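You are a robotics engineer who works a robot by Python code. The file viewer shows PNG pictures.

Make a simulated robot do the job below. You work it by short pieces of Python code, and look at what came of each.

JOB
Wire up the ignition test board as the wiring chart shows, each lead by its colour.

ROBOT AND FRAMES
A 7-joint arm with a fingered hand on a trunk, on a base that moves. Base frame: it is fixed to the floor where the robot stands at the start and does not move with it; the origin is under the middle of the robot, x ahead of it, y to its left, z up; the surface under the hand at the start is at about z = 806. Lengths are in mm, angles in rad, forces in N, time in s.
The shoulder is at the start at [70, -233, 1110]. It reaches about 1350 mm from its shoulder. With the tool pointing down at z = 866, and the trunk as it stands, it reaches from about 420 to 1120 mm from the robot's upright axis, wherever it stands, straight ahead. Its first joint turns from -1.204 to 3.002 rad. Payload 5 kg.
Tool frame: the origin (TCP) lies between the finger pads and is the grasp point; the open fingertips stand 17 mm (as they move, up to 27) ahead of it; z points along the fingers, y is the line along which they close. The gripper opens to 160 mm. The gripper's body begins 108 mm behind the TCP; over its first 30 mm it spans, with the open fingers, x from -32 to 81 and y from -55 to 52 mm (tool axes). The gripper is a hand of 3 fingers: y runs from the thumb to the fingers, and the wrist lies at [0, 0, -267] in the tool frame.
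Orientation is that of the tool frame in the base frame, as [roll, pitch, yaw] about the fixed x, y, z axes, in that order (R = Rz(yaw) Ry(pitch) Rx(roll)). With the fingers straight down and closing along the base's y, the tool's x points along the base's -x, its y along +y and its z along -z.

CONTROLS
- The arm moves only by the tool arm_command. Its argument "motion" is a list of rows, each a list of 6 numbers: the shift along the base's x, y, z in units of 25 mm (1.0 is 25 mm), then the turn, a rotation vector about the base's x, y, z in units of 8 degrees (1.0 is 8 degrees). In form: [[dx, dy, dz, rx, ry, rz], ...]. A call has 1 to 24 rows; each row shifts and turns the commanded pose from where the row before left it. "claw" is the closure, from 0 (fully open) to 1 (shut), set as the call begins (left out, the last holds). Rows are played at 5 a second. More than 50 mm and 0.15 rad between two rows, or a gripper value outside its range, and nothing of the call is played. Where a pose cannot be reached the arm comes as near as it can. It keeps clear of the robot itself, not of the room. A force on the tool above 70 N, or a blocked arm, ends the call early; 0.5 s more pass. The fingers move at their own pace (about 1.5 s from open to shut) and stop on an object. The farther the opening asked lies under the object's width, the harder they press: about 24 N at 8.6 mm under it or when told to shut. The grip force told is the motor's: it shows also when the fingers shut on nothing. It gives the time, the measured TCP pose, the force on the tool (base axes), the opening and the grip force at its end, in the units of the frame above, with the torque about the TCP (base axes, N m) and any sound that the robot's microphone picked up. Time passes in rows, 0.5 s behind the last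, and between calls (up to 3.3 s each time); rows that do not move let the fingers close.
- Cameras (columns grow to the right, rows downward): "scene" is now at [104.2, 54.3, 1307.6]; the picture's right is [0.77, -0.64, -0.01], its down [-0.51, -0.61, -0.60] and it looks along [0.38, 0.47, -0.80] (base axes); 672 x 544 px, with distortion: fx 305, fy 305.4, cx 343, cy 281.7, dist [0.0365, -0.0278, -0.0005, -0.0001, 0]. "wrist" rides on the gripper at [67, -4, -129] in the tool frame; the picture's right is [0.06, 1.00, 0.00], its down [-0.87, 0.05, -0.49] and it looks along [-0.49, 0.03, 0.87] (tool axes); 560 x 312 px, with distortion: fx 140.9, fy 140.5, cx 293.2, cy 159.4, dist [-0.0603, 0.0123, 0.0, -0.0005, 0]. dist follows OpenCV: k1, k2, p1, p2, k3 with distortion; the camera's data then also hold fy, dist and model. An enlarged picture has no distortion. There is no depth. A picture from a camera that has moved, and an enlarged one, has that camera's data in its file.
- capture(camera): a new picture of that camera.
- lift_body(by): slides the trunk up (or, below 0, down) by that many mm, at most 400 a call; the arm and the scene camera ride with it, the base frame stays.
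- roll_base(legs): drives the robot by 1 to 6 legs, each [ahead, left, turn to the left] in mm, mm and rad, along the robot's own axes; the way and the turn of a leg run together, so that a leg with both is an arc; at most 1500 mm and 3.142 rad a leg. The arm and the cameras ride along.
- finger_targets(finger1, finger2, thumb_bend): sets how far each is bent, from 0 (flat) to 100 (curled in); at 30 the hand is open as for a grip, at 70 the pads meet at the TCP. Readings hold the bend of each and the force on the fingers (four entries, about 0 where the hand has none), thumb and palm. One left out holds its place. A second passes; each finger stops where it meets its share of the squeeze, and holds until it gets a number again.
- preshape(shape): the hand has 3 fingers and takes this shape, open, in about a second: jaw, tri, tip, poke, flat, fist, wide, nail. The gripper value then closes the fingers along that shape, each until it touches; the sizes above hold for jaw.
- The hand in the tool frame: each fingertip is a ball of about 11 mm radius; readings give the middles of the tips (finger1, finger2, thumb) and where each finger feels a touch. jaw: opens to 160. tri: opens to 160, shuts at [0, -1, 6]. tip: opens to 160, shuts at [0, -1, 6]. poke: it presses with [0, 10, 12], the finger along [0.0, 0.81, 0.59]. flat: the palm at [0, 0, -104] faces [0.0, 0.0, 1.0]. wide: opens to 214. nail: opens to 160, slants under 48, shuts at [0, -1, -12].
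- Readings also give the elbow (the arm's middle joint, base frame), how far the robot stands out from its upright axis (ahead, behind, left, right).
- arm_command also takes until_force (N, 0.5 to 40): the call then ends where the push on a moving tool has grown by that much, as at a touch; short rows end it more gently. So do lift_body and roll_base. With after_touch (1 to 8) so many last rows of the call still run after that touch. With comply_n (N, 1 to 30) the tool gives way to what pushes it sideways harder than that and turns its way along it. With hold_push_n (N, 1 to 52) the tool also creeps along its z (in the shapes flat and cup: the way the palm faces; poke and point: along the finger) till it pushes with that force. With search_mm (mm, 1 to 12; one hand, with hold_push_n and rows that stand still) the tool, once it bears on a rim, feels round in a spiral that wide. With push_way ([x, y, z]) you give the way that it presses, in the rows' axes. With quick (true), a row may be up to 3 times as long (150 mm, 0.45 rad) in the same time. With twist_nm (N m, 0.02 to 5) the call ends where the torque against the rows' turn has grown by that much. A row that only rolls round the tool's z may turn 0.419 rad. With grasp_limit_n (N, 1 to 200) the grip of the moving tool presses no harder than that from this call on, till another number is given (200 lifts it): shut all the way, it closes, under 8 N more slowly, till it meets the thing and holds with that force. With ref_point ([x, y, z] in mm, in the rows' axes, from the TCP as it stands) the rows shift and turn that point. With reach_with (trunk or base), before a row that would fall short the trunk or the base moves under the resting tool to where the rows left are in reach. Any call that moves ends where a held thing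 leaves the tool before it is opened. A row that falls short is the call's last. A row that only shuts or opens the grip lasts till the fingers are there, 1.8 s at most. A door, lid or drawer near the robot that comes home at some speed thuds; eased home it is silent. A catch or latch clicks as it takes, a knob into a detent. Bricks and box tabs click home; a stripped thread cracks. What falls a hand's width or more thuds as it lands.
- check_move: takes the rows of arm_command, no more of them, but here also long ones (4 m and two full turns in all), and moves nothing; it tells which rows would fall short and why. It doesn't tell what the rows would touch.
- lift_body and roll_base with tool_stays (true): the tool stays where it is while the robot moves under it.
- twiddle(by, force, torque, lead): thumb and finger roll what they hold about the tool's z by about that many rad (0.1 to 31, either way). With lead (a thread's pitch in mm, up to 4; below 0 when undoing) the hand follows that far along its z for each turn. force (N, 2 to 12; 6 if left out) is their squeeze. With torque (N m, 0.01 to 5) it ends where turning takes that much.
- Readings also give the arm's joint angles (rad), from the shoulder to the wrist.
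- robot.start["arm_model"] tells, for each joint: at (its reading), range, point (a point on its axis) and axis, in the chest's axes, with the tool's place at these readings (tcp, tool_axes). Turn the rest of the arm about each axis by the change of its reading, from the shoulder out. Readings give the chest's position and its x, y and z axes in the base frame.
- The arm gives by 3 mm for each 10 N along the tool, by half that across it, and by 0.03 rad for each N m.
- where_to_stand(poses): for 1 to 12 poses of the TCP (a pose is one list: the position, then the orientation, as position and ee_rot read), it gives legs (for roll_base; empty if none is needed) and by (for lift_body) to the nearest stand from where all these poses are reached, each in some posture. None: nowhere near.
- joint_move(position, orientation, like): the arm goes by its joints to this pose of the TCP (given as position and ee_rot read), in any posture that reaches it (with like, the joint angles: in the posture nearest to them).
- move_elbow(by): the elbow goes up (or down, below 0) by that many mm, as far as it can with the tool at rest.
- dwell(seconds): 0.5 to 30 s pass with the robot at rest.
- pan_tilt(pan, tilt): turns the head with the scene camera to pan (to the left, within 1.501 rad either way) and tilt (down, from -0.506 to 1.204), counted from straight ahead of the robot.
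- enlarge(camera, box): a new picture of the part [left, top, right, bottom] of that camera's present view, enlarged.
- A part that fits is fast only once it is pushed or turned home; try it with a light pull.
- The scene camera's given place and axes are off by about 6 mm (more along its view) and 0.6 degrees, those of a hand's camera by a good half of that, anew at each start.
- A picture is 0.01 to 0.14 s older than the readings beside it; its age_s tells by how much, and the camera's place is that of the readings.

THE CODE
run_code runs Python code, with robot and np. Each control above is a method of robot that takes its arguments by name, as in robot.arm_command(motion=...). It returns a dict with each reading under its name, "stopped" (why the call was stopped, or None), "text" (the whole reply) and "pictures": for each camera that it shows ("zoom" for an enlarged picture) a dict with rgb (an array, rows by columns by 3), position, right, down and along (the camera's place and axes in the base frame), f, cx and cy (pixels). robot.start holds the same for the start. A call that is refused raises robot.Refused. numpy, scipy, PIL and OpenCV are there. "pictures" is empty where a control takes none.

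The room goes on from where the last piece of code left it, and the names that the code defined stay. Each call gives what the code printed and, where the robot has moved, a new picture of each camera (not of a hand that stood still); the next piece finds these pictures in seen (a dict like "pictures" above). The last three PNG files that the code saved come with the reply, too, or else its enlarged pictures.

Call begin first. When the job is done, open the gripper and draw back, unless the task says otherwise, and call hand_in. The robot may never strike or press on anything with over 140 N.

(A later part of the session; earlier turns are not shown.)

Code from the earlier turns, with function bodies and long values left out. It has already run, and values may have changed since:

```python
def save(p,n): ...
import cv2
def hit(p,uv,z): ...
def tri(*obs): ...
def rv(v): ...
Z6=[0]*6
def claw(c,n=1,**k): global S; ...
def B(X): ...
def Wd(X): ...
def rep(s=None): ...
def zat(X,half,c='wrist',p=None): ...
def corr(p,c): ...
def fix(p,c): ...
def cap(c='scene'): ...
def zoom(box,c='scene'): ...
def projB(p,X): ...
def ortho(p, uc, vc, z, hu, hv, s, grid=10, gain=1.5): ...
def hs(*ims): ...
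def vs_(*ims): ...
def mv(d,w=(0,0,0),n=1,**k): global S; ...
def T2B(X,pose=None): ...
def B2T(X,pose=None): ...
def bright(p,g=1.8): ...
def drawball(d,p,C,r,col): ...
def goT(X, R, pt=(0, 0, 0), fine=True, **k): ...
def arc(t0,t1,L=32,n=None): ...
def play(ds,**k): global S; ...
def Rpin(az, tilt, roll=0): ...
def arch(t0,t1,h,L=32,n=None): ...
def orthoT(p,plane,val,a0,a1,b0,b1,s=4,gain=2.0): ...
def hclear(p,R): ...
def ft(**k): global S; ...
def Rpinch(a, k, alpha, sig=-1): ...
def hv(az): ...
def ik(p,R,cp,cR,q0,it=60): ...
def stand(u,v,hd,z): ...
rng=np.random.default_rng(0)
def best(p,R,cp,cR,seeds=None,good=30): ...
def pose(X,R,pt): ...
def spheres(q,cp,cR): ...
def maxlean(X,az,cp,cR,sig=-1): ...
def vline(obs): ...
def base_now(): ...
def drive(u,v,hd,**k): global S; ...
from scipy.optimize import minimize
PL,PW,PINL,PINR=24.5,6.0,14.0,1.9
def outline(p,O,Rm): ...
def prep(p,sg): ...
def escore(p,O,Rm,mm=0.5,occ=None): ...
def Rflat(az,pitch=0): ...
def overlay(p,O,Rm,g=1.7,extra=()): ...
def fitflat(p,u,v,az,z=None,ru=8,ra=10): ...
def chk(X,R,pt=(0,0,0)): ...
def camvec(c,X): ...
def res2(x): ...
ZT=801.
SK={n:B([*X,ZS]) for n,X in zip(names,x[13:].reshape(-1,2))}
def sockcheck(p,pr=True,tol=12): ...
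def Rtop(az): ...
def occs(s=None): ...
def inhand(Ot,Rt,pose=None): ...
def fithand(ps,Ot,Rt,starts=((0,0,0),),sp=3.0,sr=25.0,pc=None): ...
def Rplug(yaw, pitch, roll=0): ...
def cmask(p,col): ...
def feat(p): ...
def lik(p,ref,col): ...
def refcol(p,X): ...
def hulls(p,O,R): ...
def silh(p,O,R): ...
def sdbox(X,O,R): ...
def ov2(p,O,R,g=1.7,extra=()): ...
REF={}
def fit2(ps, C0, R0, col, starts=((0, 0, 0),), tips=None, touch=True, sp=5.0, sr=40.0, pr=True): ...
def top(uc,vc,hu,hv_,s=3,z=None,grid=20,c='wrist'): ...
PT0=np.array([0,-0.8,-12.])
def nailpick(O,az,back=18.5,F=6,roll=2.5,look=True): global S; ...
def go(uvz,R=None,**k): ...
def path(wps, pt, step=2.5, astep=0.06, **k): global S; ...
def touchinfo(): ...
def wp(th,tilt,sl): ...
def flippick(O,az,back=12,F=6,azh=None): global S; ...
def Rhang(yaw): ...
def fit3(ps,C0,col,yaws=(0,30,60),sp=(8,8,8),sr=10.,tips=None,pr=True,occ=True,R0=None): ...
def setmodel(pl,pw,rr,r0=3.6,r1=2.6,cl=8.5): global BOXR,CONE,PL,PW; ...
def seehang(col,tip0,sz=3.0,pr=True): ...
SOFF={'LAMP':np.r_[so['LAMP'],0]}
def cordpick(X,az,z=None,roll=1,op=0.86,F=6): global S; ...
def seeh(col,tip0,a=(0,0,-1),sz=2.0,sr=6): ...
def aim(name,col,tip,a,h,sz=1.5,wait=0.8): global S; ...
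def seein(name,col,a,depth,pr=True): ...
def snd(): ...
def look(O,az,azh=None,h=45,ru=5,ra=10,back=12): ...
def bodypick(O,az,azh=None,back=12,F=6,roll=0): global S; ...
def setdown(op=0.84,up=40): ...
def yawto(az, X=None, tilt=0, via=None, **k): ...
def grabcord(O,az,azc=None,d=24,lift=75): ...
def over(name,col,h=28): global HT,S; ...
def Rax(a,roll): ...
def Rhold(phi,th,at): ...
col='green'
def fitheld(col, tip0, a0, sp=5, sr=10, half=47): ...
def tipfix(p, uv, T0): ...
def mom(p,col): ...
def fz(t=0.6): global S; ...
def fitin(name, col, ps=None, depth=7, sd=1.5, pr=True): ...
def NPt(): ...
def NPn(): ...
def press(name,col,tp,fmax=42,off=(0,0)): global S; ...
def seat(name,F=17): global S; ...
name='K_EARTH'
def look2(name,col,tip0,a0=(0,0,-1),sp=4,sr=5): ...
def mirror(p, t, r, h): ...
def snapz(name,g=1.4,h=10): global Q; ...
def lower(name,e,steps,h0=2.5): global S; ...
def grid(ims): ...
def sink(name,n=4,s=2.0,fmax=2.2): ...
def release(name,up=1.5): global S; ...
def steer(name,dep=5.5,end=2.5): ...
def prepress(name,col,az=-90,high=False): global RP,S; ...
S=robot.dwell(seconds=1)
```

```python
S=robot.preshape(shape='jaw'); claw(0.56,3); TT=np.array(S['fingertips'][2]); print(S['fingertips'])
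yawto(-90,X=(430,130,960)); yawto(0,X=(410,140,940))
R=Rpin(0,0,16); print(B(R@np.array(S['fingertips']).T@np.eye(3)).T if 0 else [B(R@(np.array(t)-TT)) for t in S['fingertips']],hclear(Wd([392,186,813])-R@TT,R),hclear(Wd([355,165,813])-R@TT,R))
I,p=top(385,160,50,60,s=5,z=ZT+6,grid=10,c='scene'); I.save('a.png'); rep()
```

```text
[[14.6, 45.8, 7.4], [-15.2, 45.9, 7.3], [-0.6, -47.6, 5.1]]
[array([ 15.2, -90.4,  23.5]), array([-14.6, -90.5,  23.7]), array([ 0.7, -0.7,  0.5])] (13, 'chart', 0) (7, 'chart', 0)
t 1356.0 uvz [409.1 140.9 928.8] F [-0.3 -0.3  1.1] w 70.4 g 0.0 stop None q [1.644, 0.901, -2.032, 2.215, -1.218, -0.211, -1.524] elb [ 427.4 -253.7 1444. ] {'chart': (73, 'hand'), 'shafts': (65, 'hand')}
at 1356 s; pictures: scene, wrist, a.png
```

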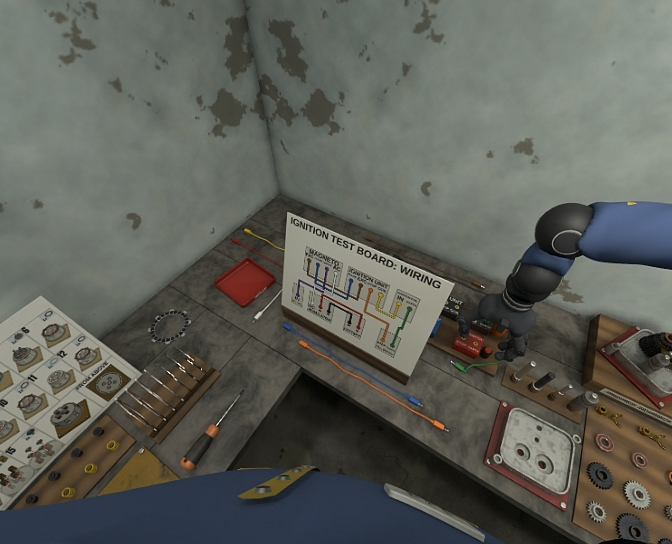

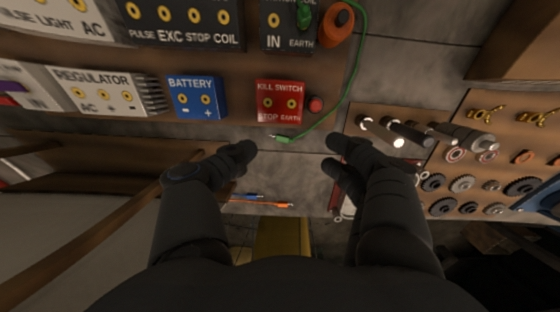

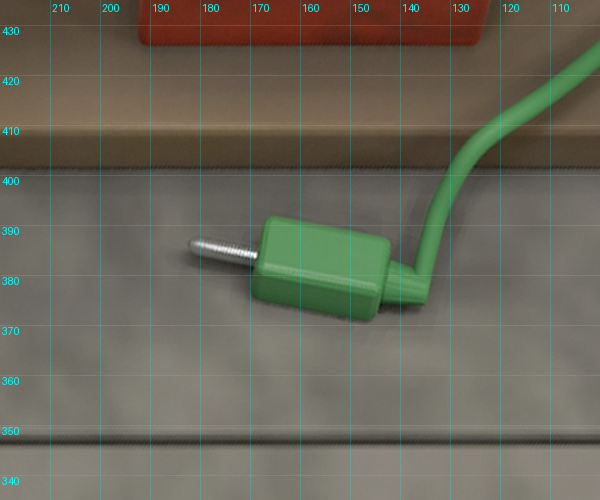

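```python
goT([386,157,870],R,TT,step=12,astep=0.08); goT([386,157,831],R,TT,step=8); mv([0,0,-12],n=8,until_force=2); print(T2B(TT),B(S['force']),S['stopped'])
mv([-45,-5,0],n=15,hold_push_n=2,push_way=[0,0,-1]); print(T2B(TT),B(S['force'])); mv([5,0,50],n=5)
goT([410,120,940],Rpin(0,0),PT0,step=14)
I,p=top(360,150,60,70,s=4,z=ZT+6,grid=10,c='scene'); I.save('a.png')
```

```text
[386.  157.2 825.9] [-0.5  0.5  0.8] stopped in row 6: the force on the tool changed by as much as was asked; the commanded pose now lies on the row's line, as far along as the tool got
[340.9 152.  822.9] [-0.3  0.2 -0.1]
at 1369 s; pictures: scene, wrist, a.png
```

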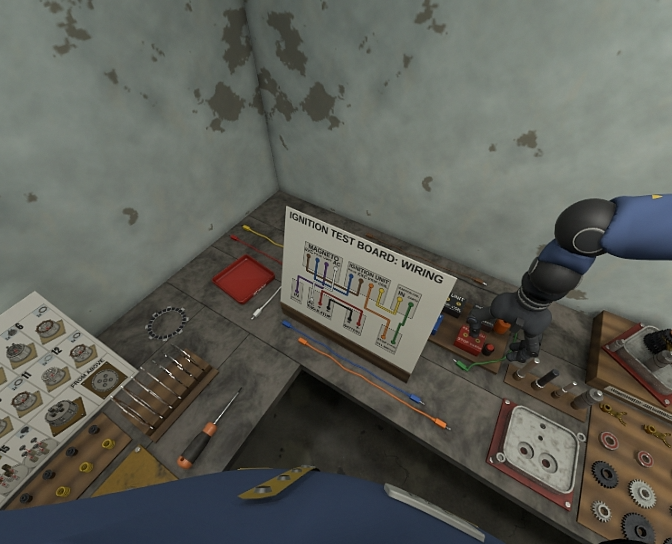

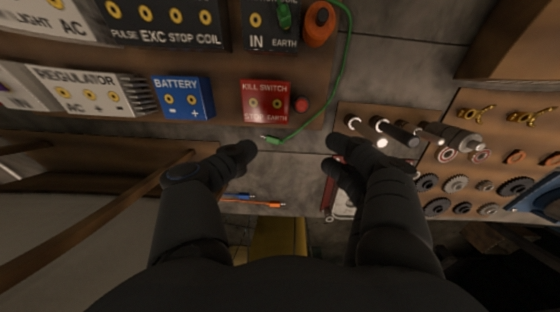

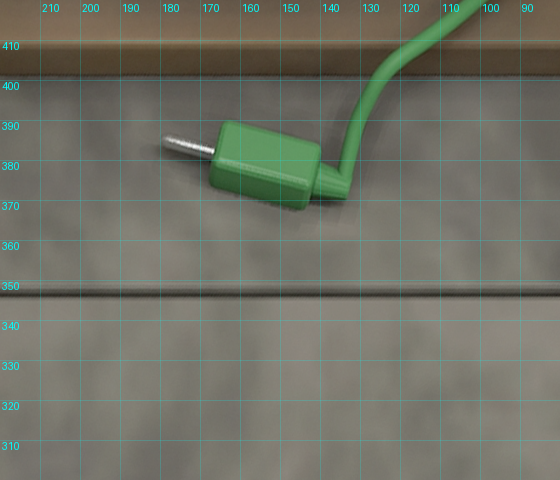

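```python
goT([392,149,870],R,TT,step=12,astep=0.08); goT([392,149,829],R,TT,step=8); mv([0,0,-14],n=9,until_force=2.5); print(T2B(TT),B(S['force']),bool(S['stopped']))
if T2B(TT)[2]<820:
    mv([-50,0,0],n=14,until_force=6); print(T2B(TT),B(S['force']),S['stopped'])
mv([4,0,50],n=5)
goT([410,120,940],Rpin(0,0),PT0,step=14)
I,p=top(350,150,60,70,s=4,z=ZT+6,grid=10,c='scene'); I.save('a.png')
```

```text
[390.4 148.4 813.5] [ 0.3 -0.1  1.3] True
[341.5 149.2 813.9] [-0.   0.4  0.4] None
at 1382 s; pictures: scene, wrist, a.png
```

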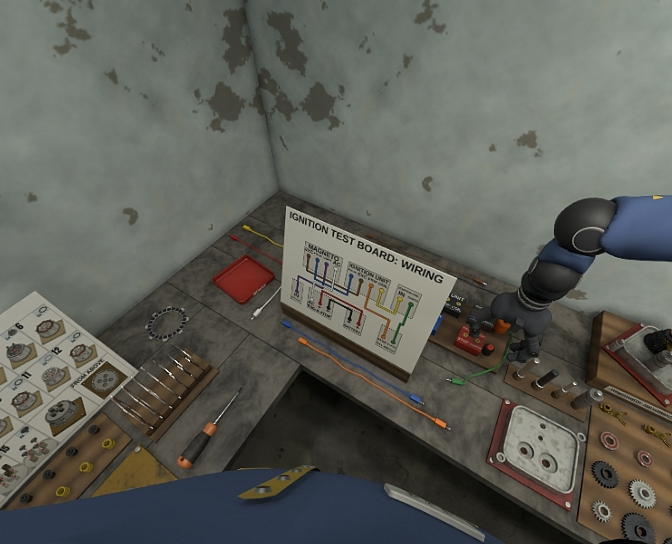

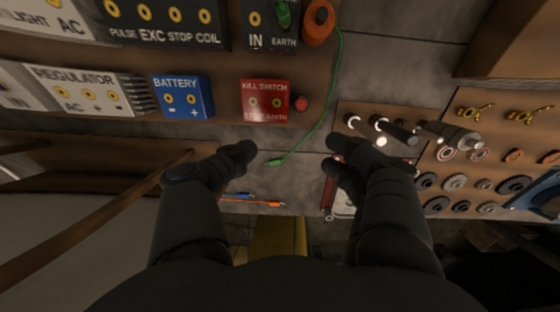

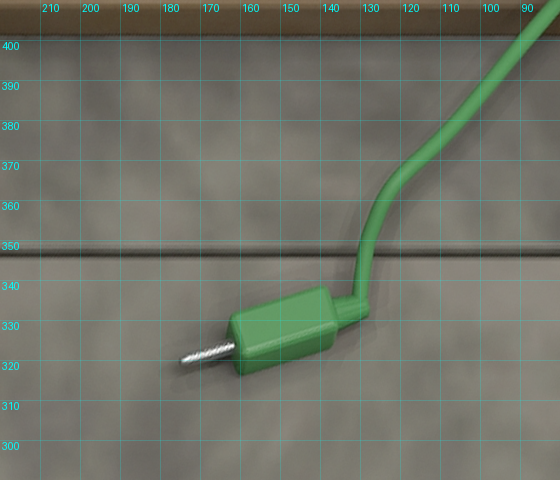

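```python
S=robot.preshape(shape='nail'); claw(0.84,3)
yawto(-120,X=(430,120,950)); yawto(-250,X=(380,130,930))
O,az=look(np.array([324,162,ZT+6.]),108,-252); i1=IMP
bodypick(O,az,az-360)
goT([380,120,900],Rpin(-245,0),PT0,step=12,fine=False)
goT([520,110,960],Rpin(-170,0),PT0,step=12,astep=0.1,fine=False)
goT([635,50,900],Rpin(-100,0),PT0,step=12,astep=0.1,fine=False)
goT([630,20,830],Rpin(-100,0),PT0,step=10,fine=False); goT([615,-62,825],Rpin(-100,0),PT0,step=10,hmin=3)
setdown(); rep()
goT([625,0,880],Rpin(-100,0),PT0,step=12)
I,p=top(620,-10,70,100,s=4,z=ZT+4,grid=10); hs(i1,I).save('a.png')
```

```text
plug [326.  160.5 807. ] 106.5 58
down [-1.  -0.1 -0.8] True
shut 6.8 [3.4, 3.4, 0.1, 0.0, 6.6, 0.0]
up 6.3 None
t 1423.0 uvz [614.8 -61.9 844.9] F [ 0.3 -0.5 -0.4] w 26.3 g 0.0 stop None q [1.553, 1.119, -1.99, 1.71, -1.141, -0.073, -0.468] elb [ 362.  -355.7 1389.7] {'wall': (59, 'hand'), 'top': (74, 'hand'), 'plinthbase': (53, 'hand'), 'plinth': (22, 'hand'), 'shafts': (83, 'hand')}
at 1425 s; pictures: scene, wrist, a.png
```

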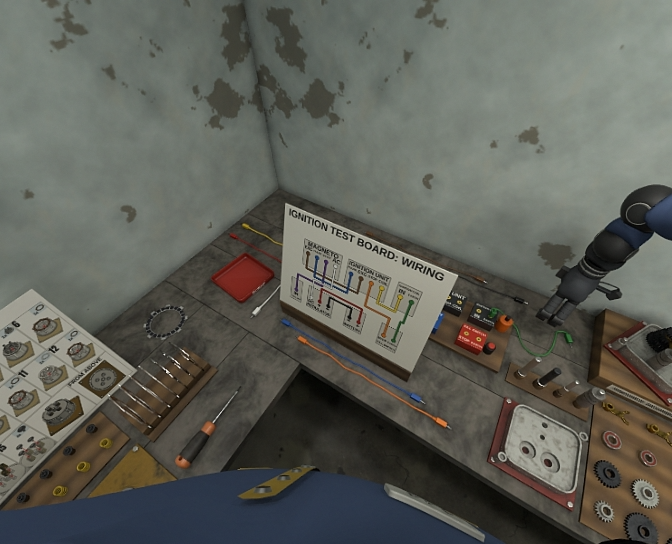

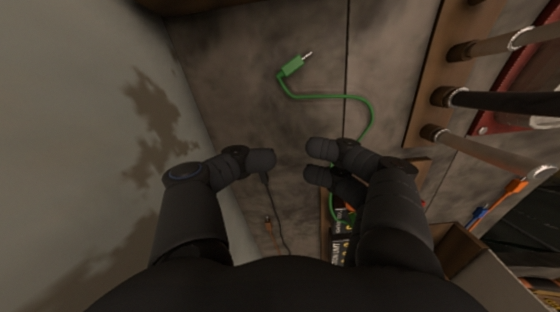

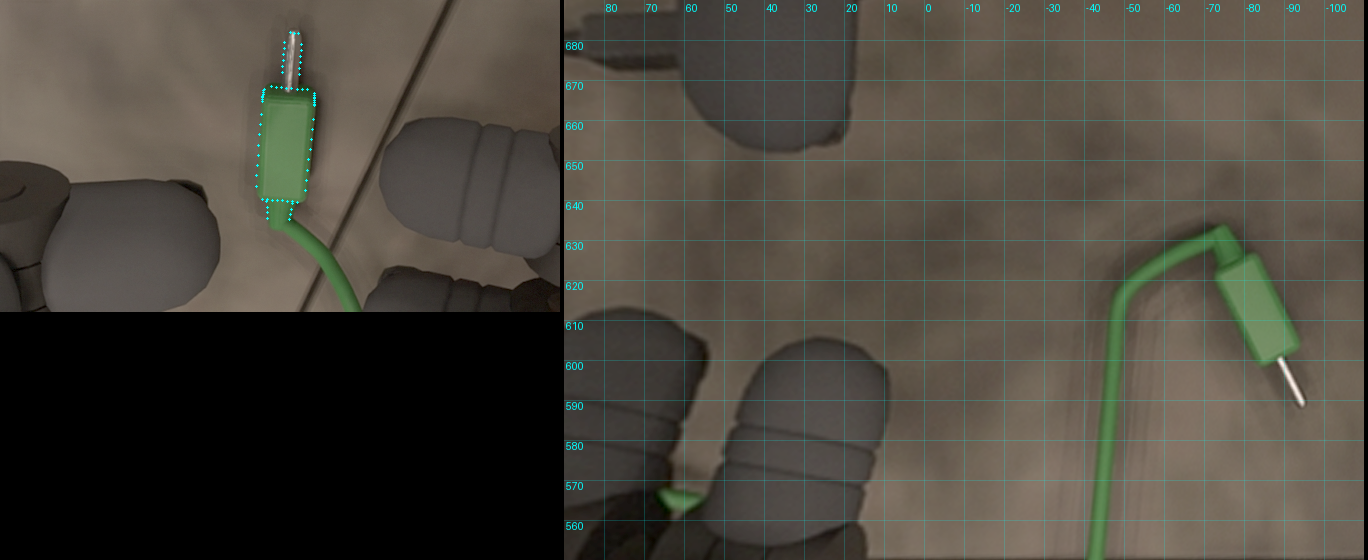

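```python
yawto(-14,X=(575,-40,900))
cordpick([570,-44.5],-14,ZT); mv([10,0,70],n=8); mv([0,20,90],n=7)
i0=bright(zoom([215,70,365,190],'wrist'),1.4)
RH=Rpin(-14,30); goT([420,100,1010],RH,PT0,step=10,astep=0.08,fine=False); goT([415,130,985],RH,PT0,step=10); S=robot.dwell(seconds=2); rep()
ps=zat(SK[name]+[0,0,55],50,'scene'); pw=zat(SK[name]+[0,0,55],70,'wrist')
hs(vs_(i0,bright(pw,1.4)),bright(ps,1.2)).save('a.png')
```

```text
down -0.8
shut 0.1 [[14.8, 5.7, -11.8], [-14.8, 5.5, -11.6], [0.0, -11.6, -13.2]] [None, [-14.7, 6.0, -0.3], [-0.3, -11.2, -0.9]] [0.1, 0.4, 0.0, 0.1, 2.0, 0.0]
t 1450.1 uvz [409.6 130.1 976. ] F [0.9 0.7 0.1] w 0.1 g 5.8 stop None q [1.765, 0.958, -2.047, 1.99, -1.222, 0.485, -1.539] elb [ 410.3 -285.1 1446. ] {'shafts': (85, 'hand')}
at 1450 s; pictures: scene, wrist, a.png
```

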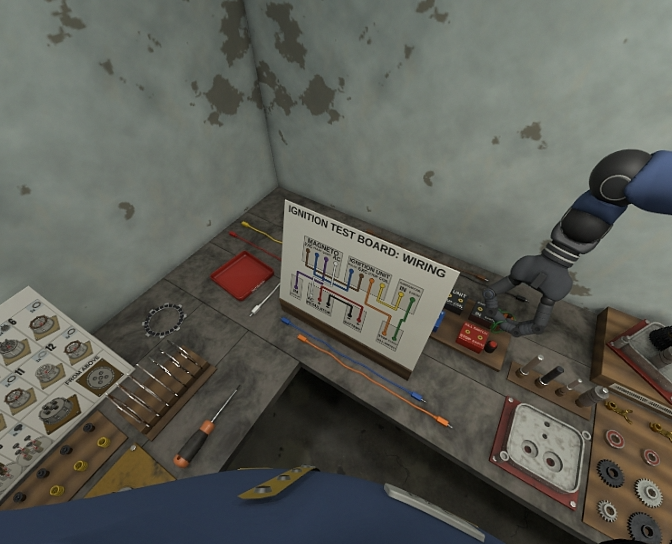

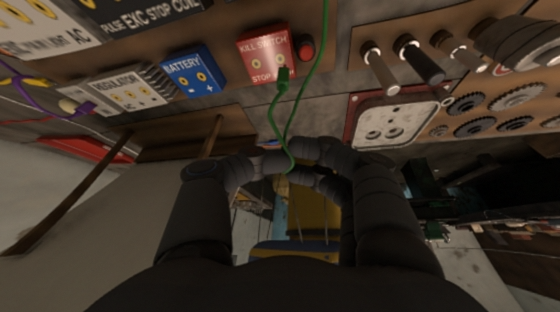

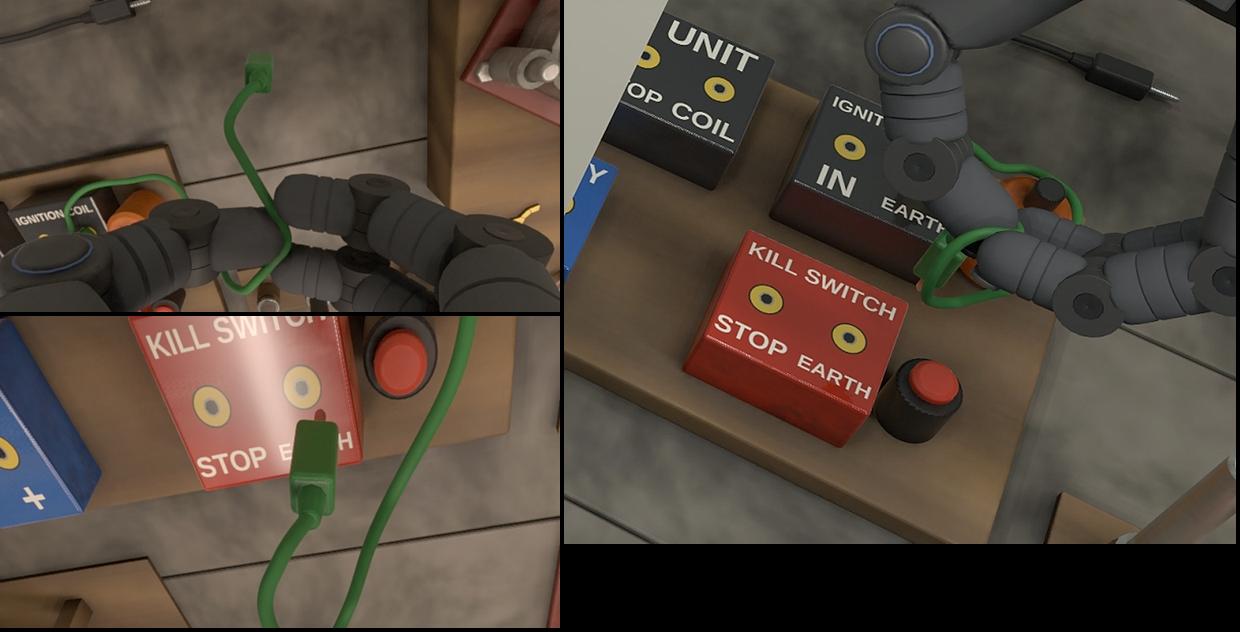

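```python
X,res=tri((ps,(355,289)),(pw,(320,96))); tip=B(X); print(tip-SK[name],res,B2T(tip),tip-T2B(PT0))
Xr=B(hit(pw,(314,200),tip[2]+45)); print('relief',Xr-tip,B2T(Xr)); JT2=B2T(Xr)
RH=Rpin(-14,42); goT(Xr,RH,JT2,step=8,astep=0.05,fine=False); goT(SK[name]+[0,0,12]+(Xr-tip),RH,JT2,step=6); S=robot.dwell(seconds=2); rep()
ps=zat(SK[name]+[0,0,20],30,'scene'); i1=snapz(name,h=16)
hs(i1,bright(ps,1.2)).save('a.png')
```

```text
[  8.8 -11.6  38. ] [0.8 0.8] [ 84.6 -11.6  55.5] [  42.     0.7 -100.4]
relief [-4.5 -0.9 45. ] [58.9 -9.7 18.3]
t 1455.1 uvz [411.7 138.4 957.8] F [0.1 1.4 0.8] w 0.1 g 6.2 stop None q [1.689, 0.902, -2.066, 1.831, -1.229, 0.689, -1.667] elb [ 428.6 -257.  1427.3] {'wall': (106, 'fore'), 'shafts': (65, 'hand')}
at 1455 s; pictures: scene, wrist, a.png
```

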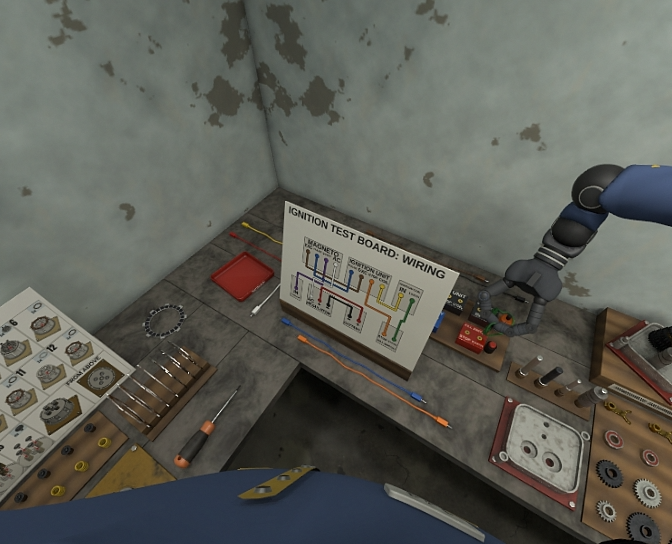

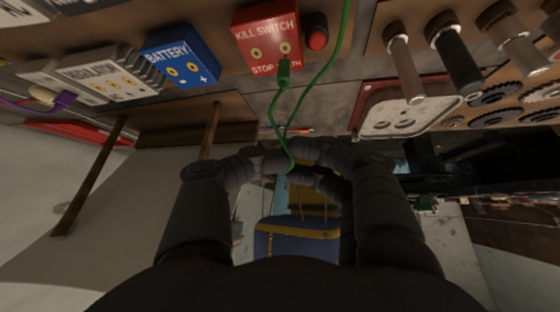

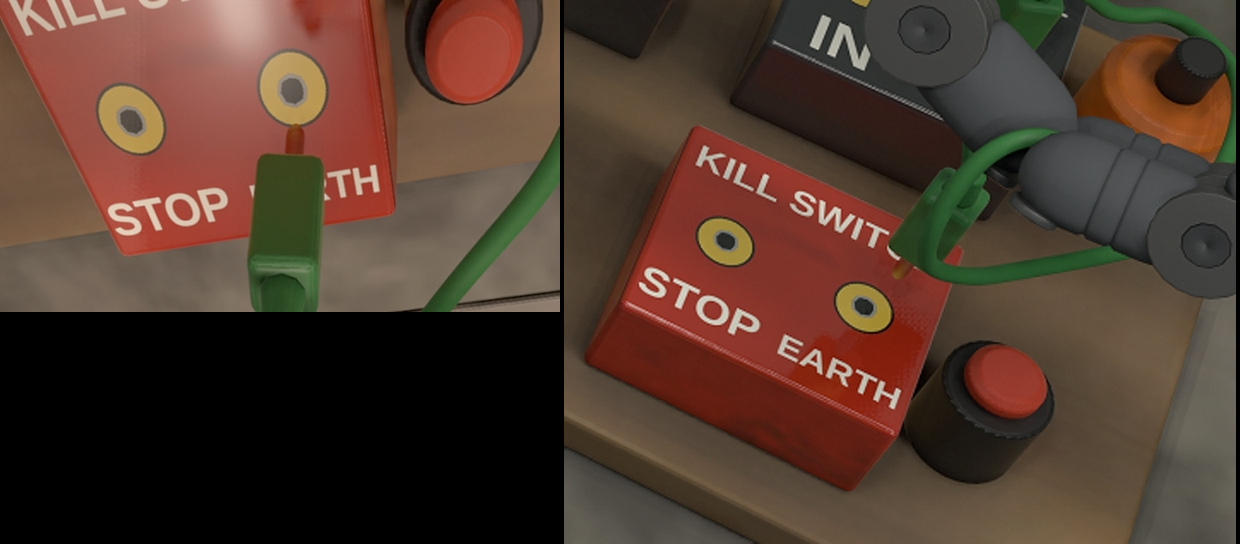

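```python
def rel2(ps,ts,hs_,pw,tw,hw):
    X,r=tri((ps,ts),(pw,tw)); H,r2=tri((ps,hs_),(pw,hw)); e=B(X)-B(H); print('tip-hole',e,r,r2,'hole',B(H)-SK[name]); return e
e=rel2(ps,(333,275),(300,307),Q,(296,128),(293,89))
def lower2(name,e,steps,h0=3,scene=True):
    global S,PS
    mv([-e[0],-e[1],h0-e[2]],n=4); S=robot.dwell(seconds=1.5); ims=[]
    for s in [0]+steps:
        if s: mv([0,0,-s],n=3); S=robot.dwell(seconds=0.6)
        ims.append(snapz(name))
        if scene: PS=zat(SK[name]+[0,0,14],28,'scene'); ims[-1]=hs(ims[-1].crop((110,0,450,312)),bright(PS,1.2).crop((186,116,486,428)))
    print(T2B(PT0)-SK[name]); grid(ims)
lower2(name,e,[3,3,3])
```

```text
tip-hole [ 2.1 -2.  14.8] [0.8 0.8] [0.8 0.8] hole [ 1.7 -0.6 -2.1]
[-33.4  -2.8  98.2]
at 1463 s; pictures: scene, wrist, a.png
```

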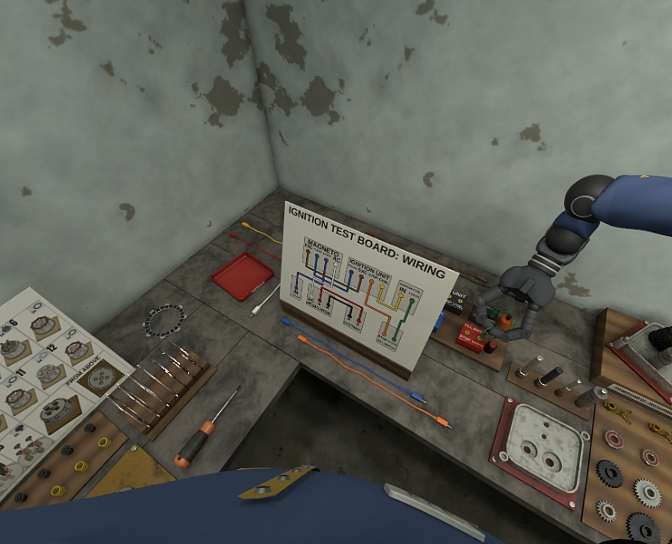

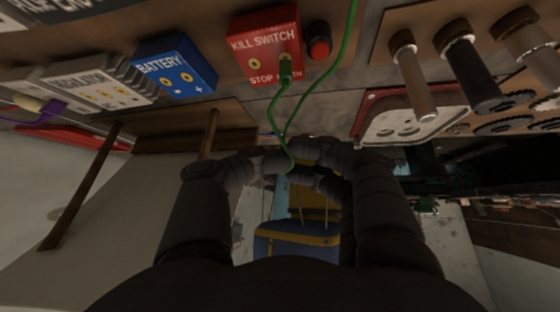

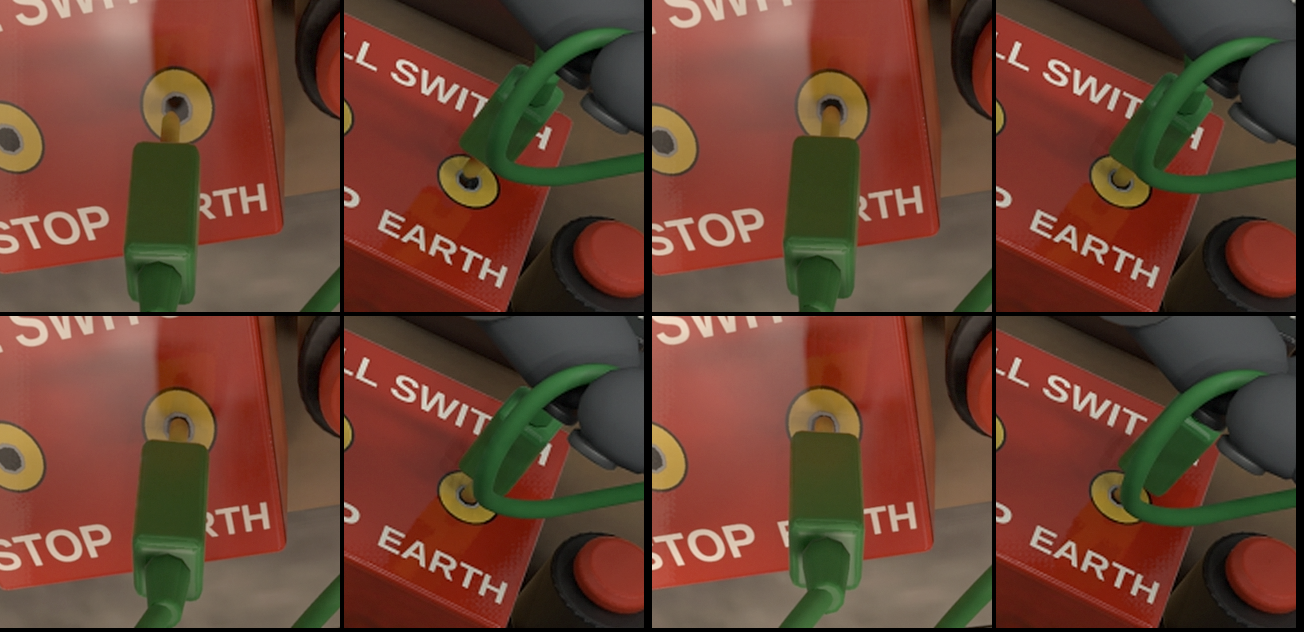

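```python
so=sockcheck(zat(SK[name]+[0,10,0],60,'wrist')); SOFF[name]=np.r_[so.get('K_STOP',[0,0]),0]; c=SK[name]+SOFF[name]; ims=[]
for i in range(3):
    p,O,Rm,tp=fitin(name,col,depth=5,sd=3); ims.append(ov2(p,O,Rm,1.4,[tp]))
    d=(c-tp)[:2]
    if np.linalg.norm(d)<1.5: break
    mv([d[0]*1.1,d[1]*1.1,-1.5],n=4); S=robot.dwell(seconds=0.6)
PS=zat(SK[name]+[0,0,14],28,'scene'); ims.append(bright(PS,1.2).crop((56,116,616,428))); grid(ims); print(T2B(PT0)-c)
```

```text
{'K_STOP': [2.4, -0.5]}
in: score 130 depth -5.2 xy [-0.7 -1.2] top [-10.9   1.7  50.1]
in: score 109 depth 3.2 xy [-1.9 -1.7] top [-7.2 14.8 39.1]
in: score 37 depth -4.1 xy [-1.7 -1.8] top [ 15.5 -26.1  40.3]
[-31.5   8.3  94.4]
at 1468 s; pictures: scene, wrist, a.png
```

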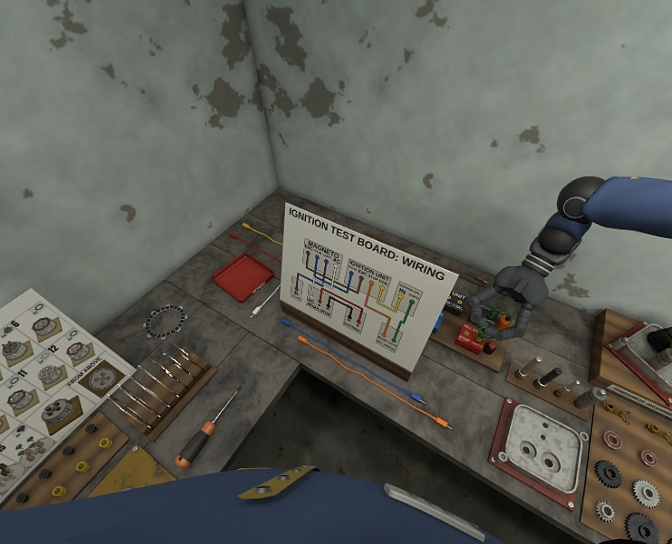

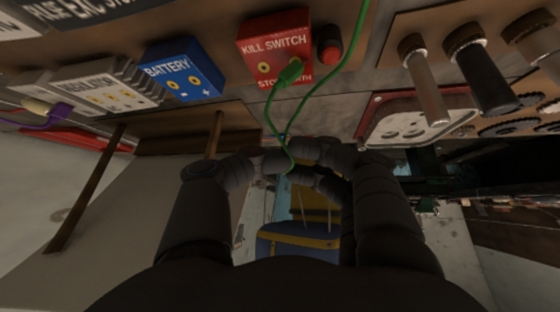

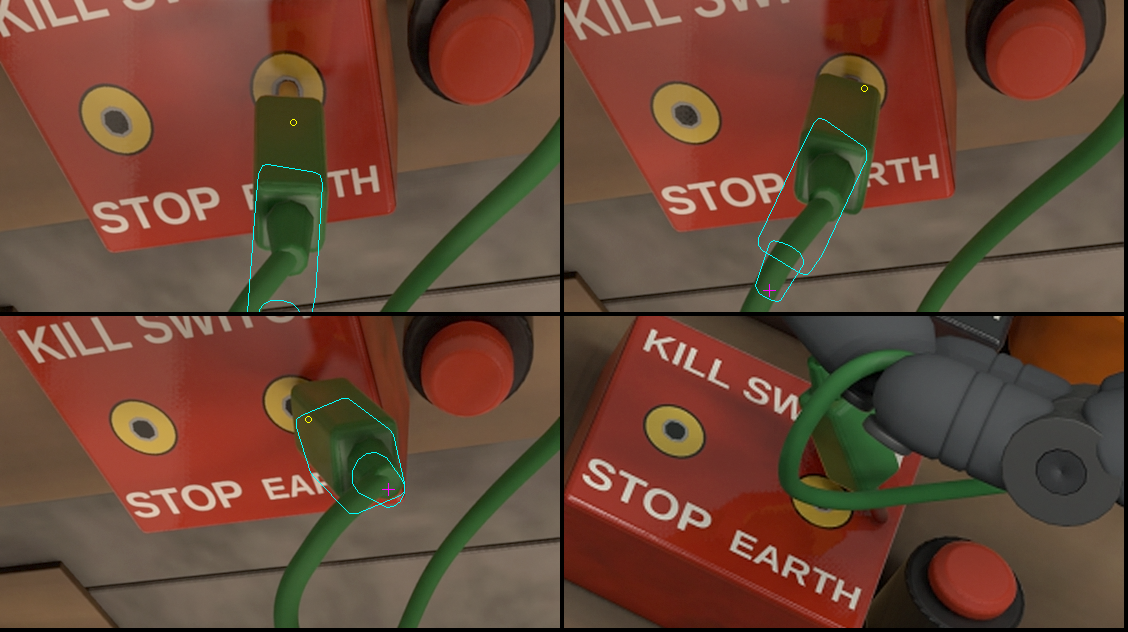

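```python
mv([0,-5,25],n=5); goT(SK[name]+[-33.4,-2.8,110],RH,PT0,step=5); S=robot.dwell(seconds=2.5)
ps=zat(SK[name]+[0,0,20],30,'scene'); i1=snapz(name,h=16)
hs(i1,bright(ps,1.2)).save('a.png')
```

```text
at 1474 s; pictures: scene, wrist, a.png
```

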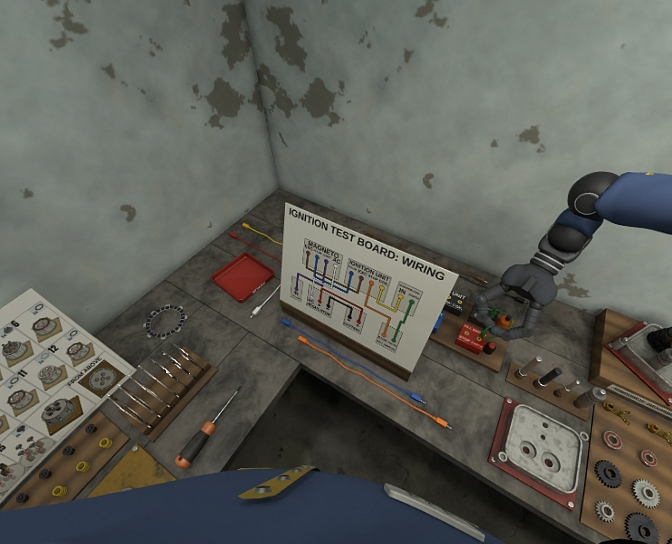

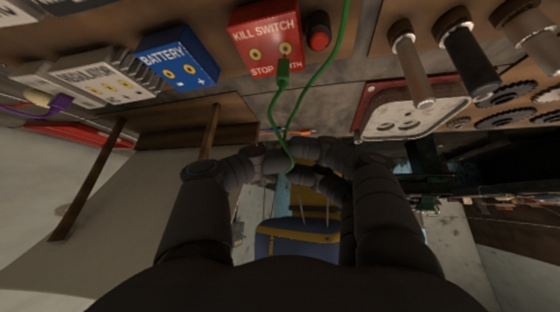

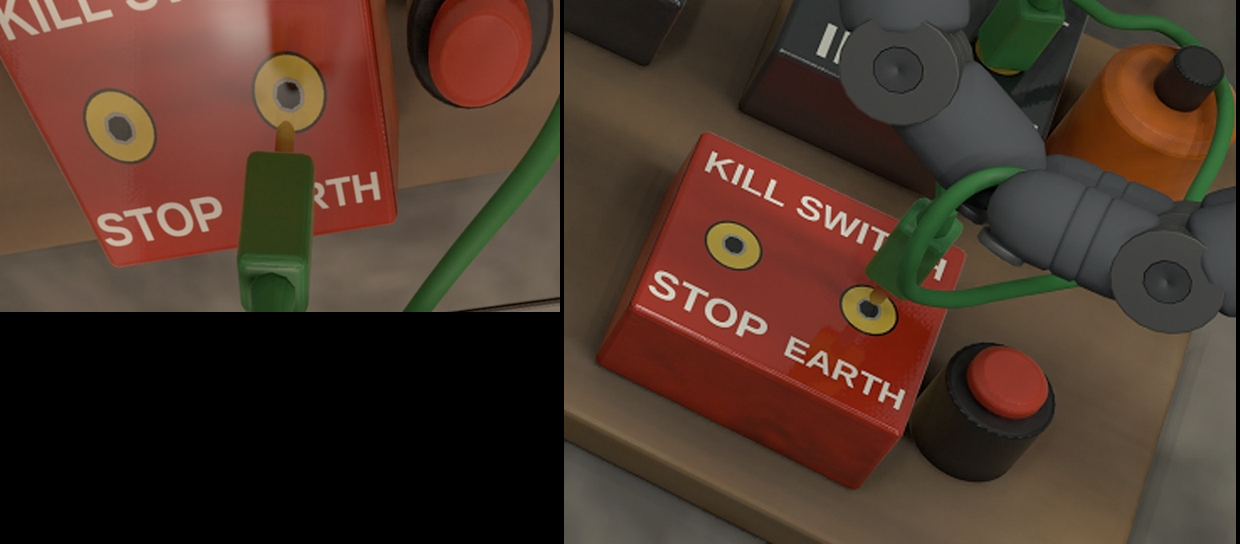

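```python
_lik0=globals().get('_lik0',lik)
def lik(p,ref,col):
    F=feat(p)
    if col=='green': return np.clip(np.minimum((0.06-F[...,0])/0.08,(-0.25-F[...,1])/0.08),-1,1)
    return _lik0(p,ref,col)
OFFC={}
def tie(p,tol=6):
    so=sockcheck(p,False,tol)
    if so: OFFC[p['cam']]=np.r_[np.mean(list(so.values()),0),0]
    p['position']=np.array(p['position'],float)-Wd(OFFC.get(p['cam'],np.zeros(3))); p['rings']=list(so); return p
def views(name,h=16,scene=False,half=50):
    X=SK[name]+[0,0,h]; P=[tie(zat(X,half,'wrist'))]
    if scene: P.append(tie(zat(X,30,'scene')))
    return P
def fitm(P,col,tip0,a0=(0,0,-1),sp=(5,5,5),sr=8,hole=None):
    a0=np.array(a0,float); a0/=np.linalg.norm(a0); C0=tip0-a0*26; Ls=[]; sp=np.ones(3)*sp
    for p in P:
        L=lik(p,REF.get((col,p['cam'])),col).astype(np.float32); m=np.zeros(L.shape,np.uint8); al=np.array(p['along'])
        for o in occs():
            dep=(Wd(o[:3])-p['position'])@al
            if 5<dep<(Wd(C0)-p['position'])@al+10: q=projB(p,o[:3])[0]; cv2.circle(m,(int(q[0]),int(q[1])),int(o[3]*p['f']/dep),1,-1)
        Ls.append(np.where(m>0,np.maximum(L,-0.03),L)/(p['f']/((Wd(C0)-p['position'])@al))**2)
    e1=np.cross(a0,[1,0,0.01]); e1/=np.linalg.norm(e1); e2=np.cross(a0,e1); R0=np.array([a0,e1,e2]).T
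    def mk(x): R=rv(np.radians(e1*x[3]*3+e2*x[4]*3))@rv(a0*np.radians(x[5]*8))@R0; return C0+x[:3]+R[:,0]*PL/2,R
    def f(x):
        O,R=mk(x); s=0.5*((x[:3]/sp)**2).sum()+0.5*((x[3:5]*3/sr)**2).sum()-sum(float((L*silh(p,O,R)).sum()) for p,L in zip(P,Ls))
        if hole is not None: Y=O+R[:,0]*(hole[2]-O[2])/R[2,0]; s+=2*((Y-hole)[:2]**2).sum()
        return s
    res=[]
    for y0 in (0,30,60):
        x=np.r_[0,0,0,0,0,y0/8.]
        for mm in (4.0,2.0,1.0,0.7):
            r=minimize(f,x,method='Nelder-Mead',options=dict(initial_simplex=np.r_[[x],x+np.eye(6)*mm*rng.choice([-1,1],6)],xatol=0.05,fatol=0.05,maxfev=350)); x=r.x
        res.append((r.fun,x))
    s,x=min(res,key=lambda r:r[0]); O,R=mk(x); return O,R,O+R[:,0]*PINL,O-R[:,0]*32,-s
def show(P,O,R,c):
    I=[ov2(p,O,R,1.35,[c]) for p in P]; return I[0] if len(I)==1 else hs(I[0].crop((110,0,450,312)),I[1].crop((186,116,486,428)))
def see(name,col,tip0,a0=(0,0,-1),scene=False,hole=False,**k):
    global FIT
    c=SK[name]; P=views(name,max(16,tip0[2]-c[2]+14),scene); O,R,tip,tp,sc=fitm(P,col,tip0,a0,hole=c if hole else None,**k); FIT=(P,O,R)
    print('tip',tip-c,'top',tp-c,'sc',round(sc),[p['rings'] for p in P]); return tip,tp,show(P,O,R,c)
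c=SK[name]; ims=[]
for sc_ in (True,True,False,False):
    tip,tp,I=see(name,col,c+[0,0,6],scene=sc_); ims.append(I)
grid(ims)
```

```text
tip [-2.5  0.6  7.8] top [-1.1  0.5 53.8] sc 636 [['K_STOP', 'K_EARTH'], ['K_STOP']]
tip [-2.9  0.7  8. ] top [-0.7  0.4 54. ] sc 636 [['K_STOP', 'K_EARTH'], ['K_STOP']]
tip [ 0.8 -0.1  6.9] top [-5.5  1.6 52.4] sc 340 [['K_STOP', 'K_EARTH']]
tip [ 0.8 -0.1  7.1] top [-5.2  1.6 52.7] sc 339 [['K_STOP', 'K_EARTH']]
at 1474 s; pictures: a.png
```

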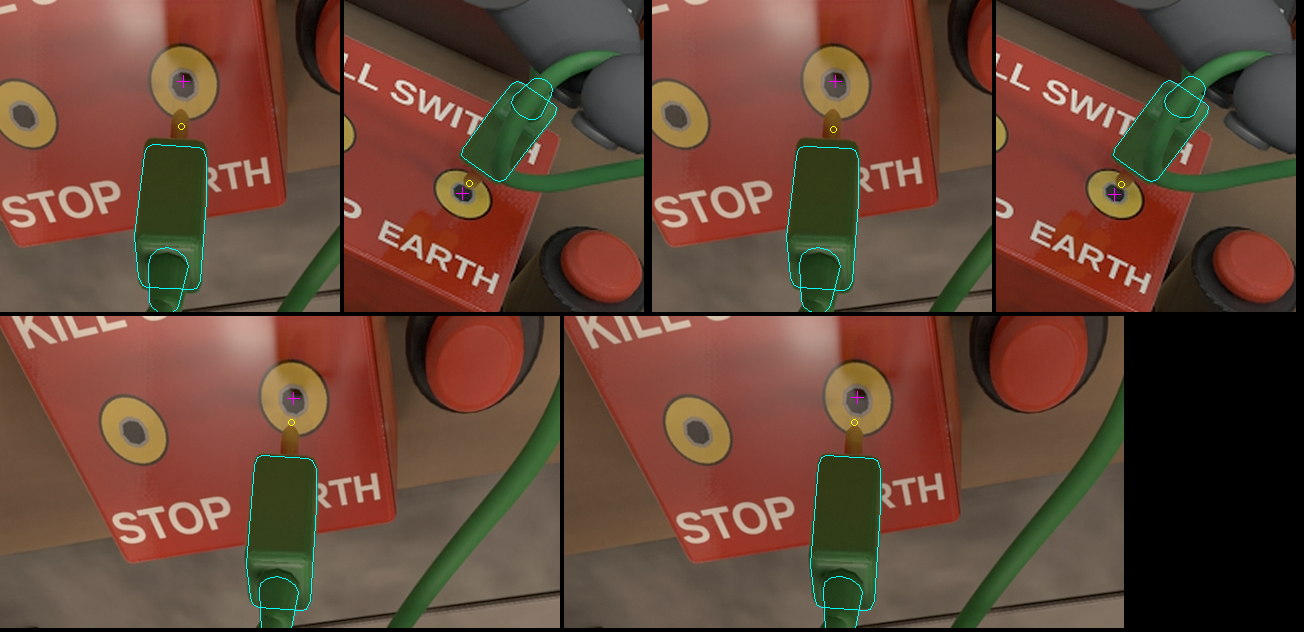

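```python
mv([1.7,-0.4,-5],n=4); S=robot.dwell(seconds=1.2); ims=[]
tip,tp,I=see(name,col,c+[0,0,2],scene=True,sp=(3,3,3),sr=5); ims.append(I)
mv([0,0,-3.5],n=3); S=robot.dwell(seconds=0.5)
for i in range(5):
    tip,tp,I=see(name,col,c+[0,0,-2-i],scene=True,hole=True,sp=(2,2,3),sr=8); ims.append(I)
    if tip[2]-c[2]<-6: break
    d=np.clip((c-tp)[:2],-3,3); mv([d[0],d[1],-1.6 if np.linalg.norm((c-tp)[:2])<5 else 0],n=3); S=robot.dwell(seconds=0.5)
grid(ims[:2]+ims[-2:]); print(T2B(PT0)-c)
```

```text
tip [-0.5 -0.2  3.5] top [-0.4 -0.6 49.5] sc 638 [['K_STOP'], ['K_STOP']]
tip [-0.2 -0.1  0.1] top [ 0.  -1.2 46.1] sc 638 [['K_STOP'], ['K_STOP']]
tip [ 0.4  0.2 -0.8] top [ 1.   0.1 45.1] sc 632 [['K_STOP'], ['K_STOP']]
tip [ 0.3  0.1 -1. ] top [ 2.5 -0.4 44.9] sc 600 [['K_STOP'], ['K_STOP']]
tip [ 0.4  0.1 -1.1] top [ 2.4 -1.  44.9] sc 576 [['K_STOP'], ['K_STOP']]
tip [ 0.4 -0.1 -1.2] top [ 0.4 -0.6 44.8] sc 563 [['K_STOP'], ['K_STOP']]
[-39.3   1.3  96. ]
at 1484 s; pictures: scene, wrist, a.png
```

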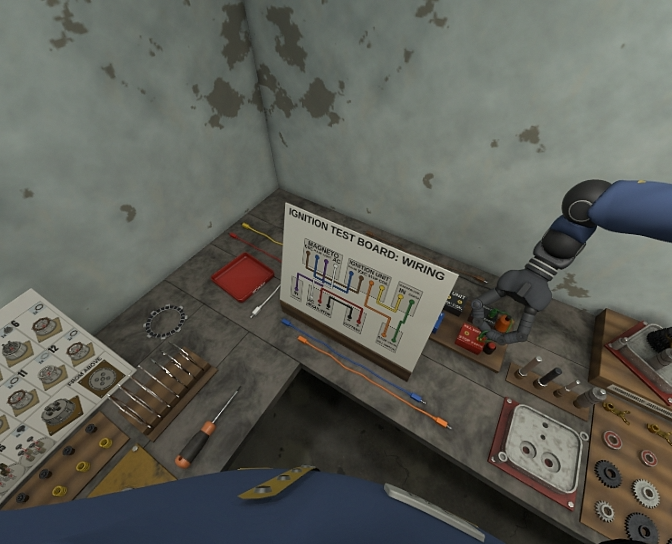

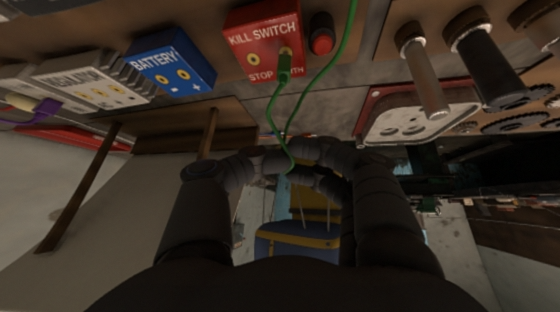

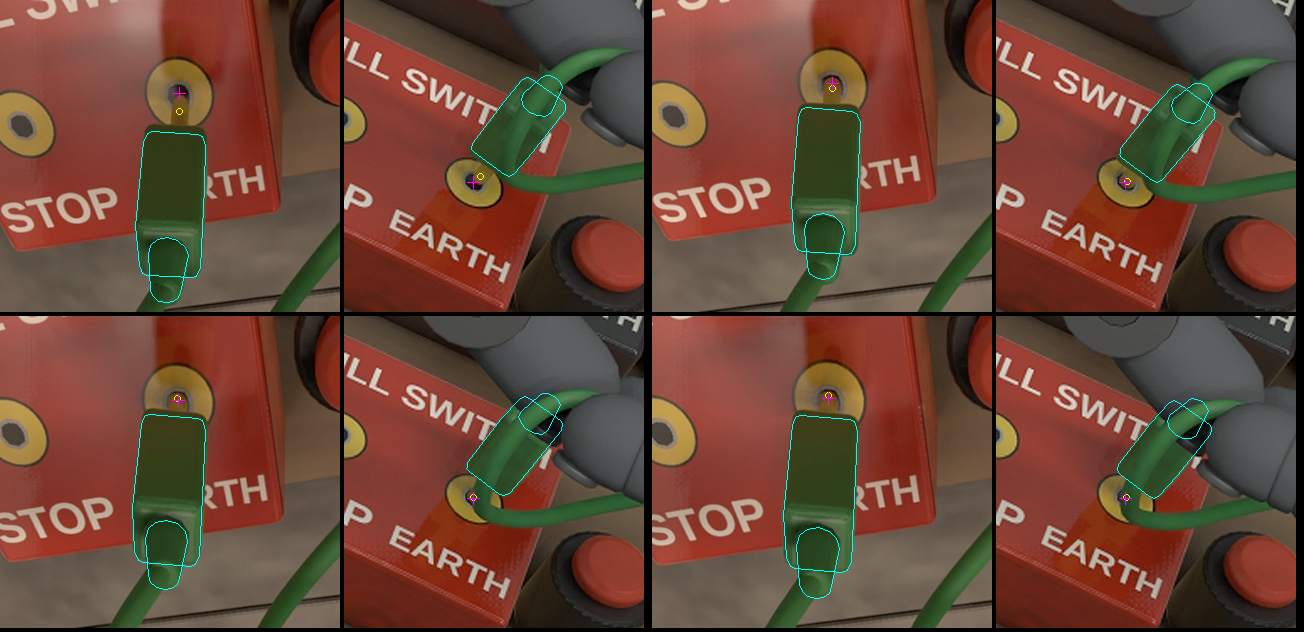

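```python
def spiral(dz,r=3.0,turns=3,per=7):
    global S
    n=turns*per; t=np.arange(n+1)/per*2*np.pi; rr=r*np.minimum(1,np.minimum(np.arange(n+1),n-np.arange(n+1))/2.)
    P=np.c_[rr*np.cos(t),rr*np.sin(t),np.linspace(0,-dz,n+1)]
    S=robot.arm_command(motion=[[float(x) for x in np.r_[Wd(d)/25,0,0,0]] for d in np.diff(P,axis=0)]+[Z6]*2)
goT(c+[-31,-3,105],RH,PT0,step=3); S=robot.dwell(seconds=0.6); ims=[]
tip,tp,I=see(name,col,c+[0,0,1],scene=True,sp=(3,3,3),sr=5); ims.append(I)
for i in range(2):
    spiral(4.5); tip,tp,I=see(name,col,c+[0,0,-4],scene=True,hole=True,sp=(2,2,4),sr=8); ims.append(I); print(T2B(PT0)-c)
    if tip[2]-c[2]<-5.5 or np.linalg.norm((tp-c)[:2])>9: break
grid(ims)
```

```text
tip [ 1.2 -0.   3.2] top [ 1.2 -0.7 49.2] sc 644 [['K_STOP'], ['K_STOP']]
tip [-0.2 -0.1 -0.6] top [ 1.7 -1.1 45.3] sc 625 [['K_STOP'], ['K_STOP']]
[-32.   -3.8 101.8]
tip [-1.5  0.2  0.6] top [ 6.5 -5.5 45.5] sc 499 [['K_STOP'], ['K_STOP']]
[-31.9  -4.7  96.9]
at 1497 s; pictures: scene, wrist, a.png
```

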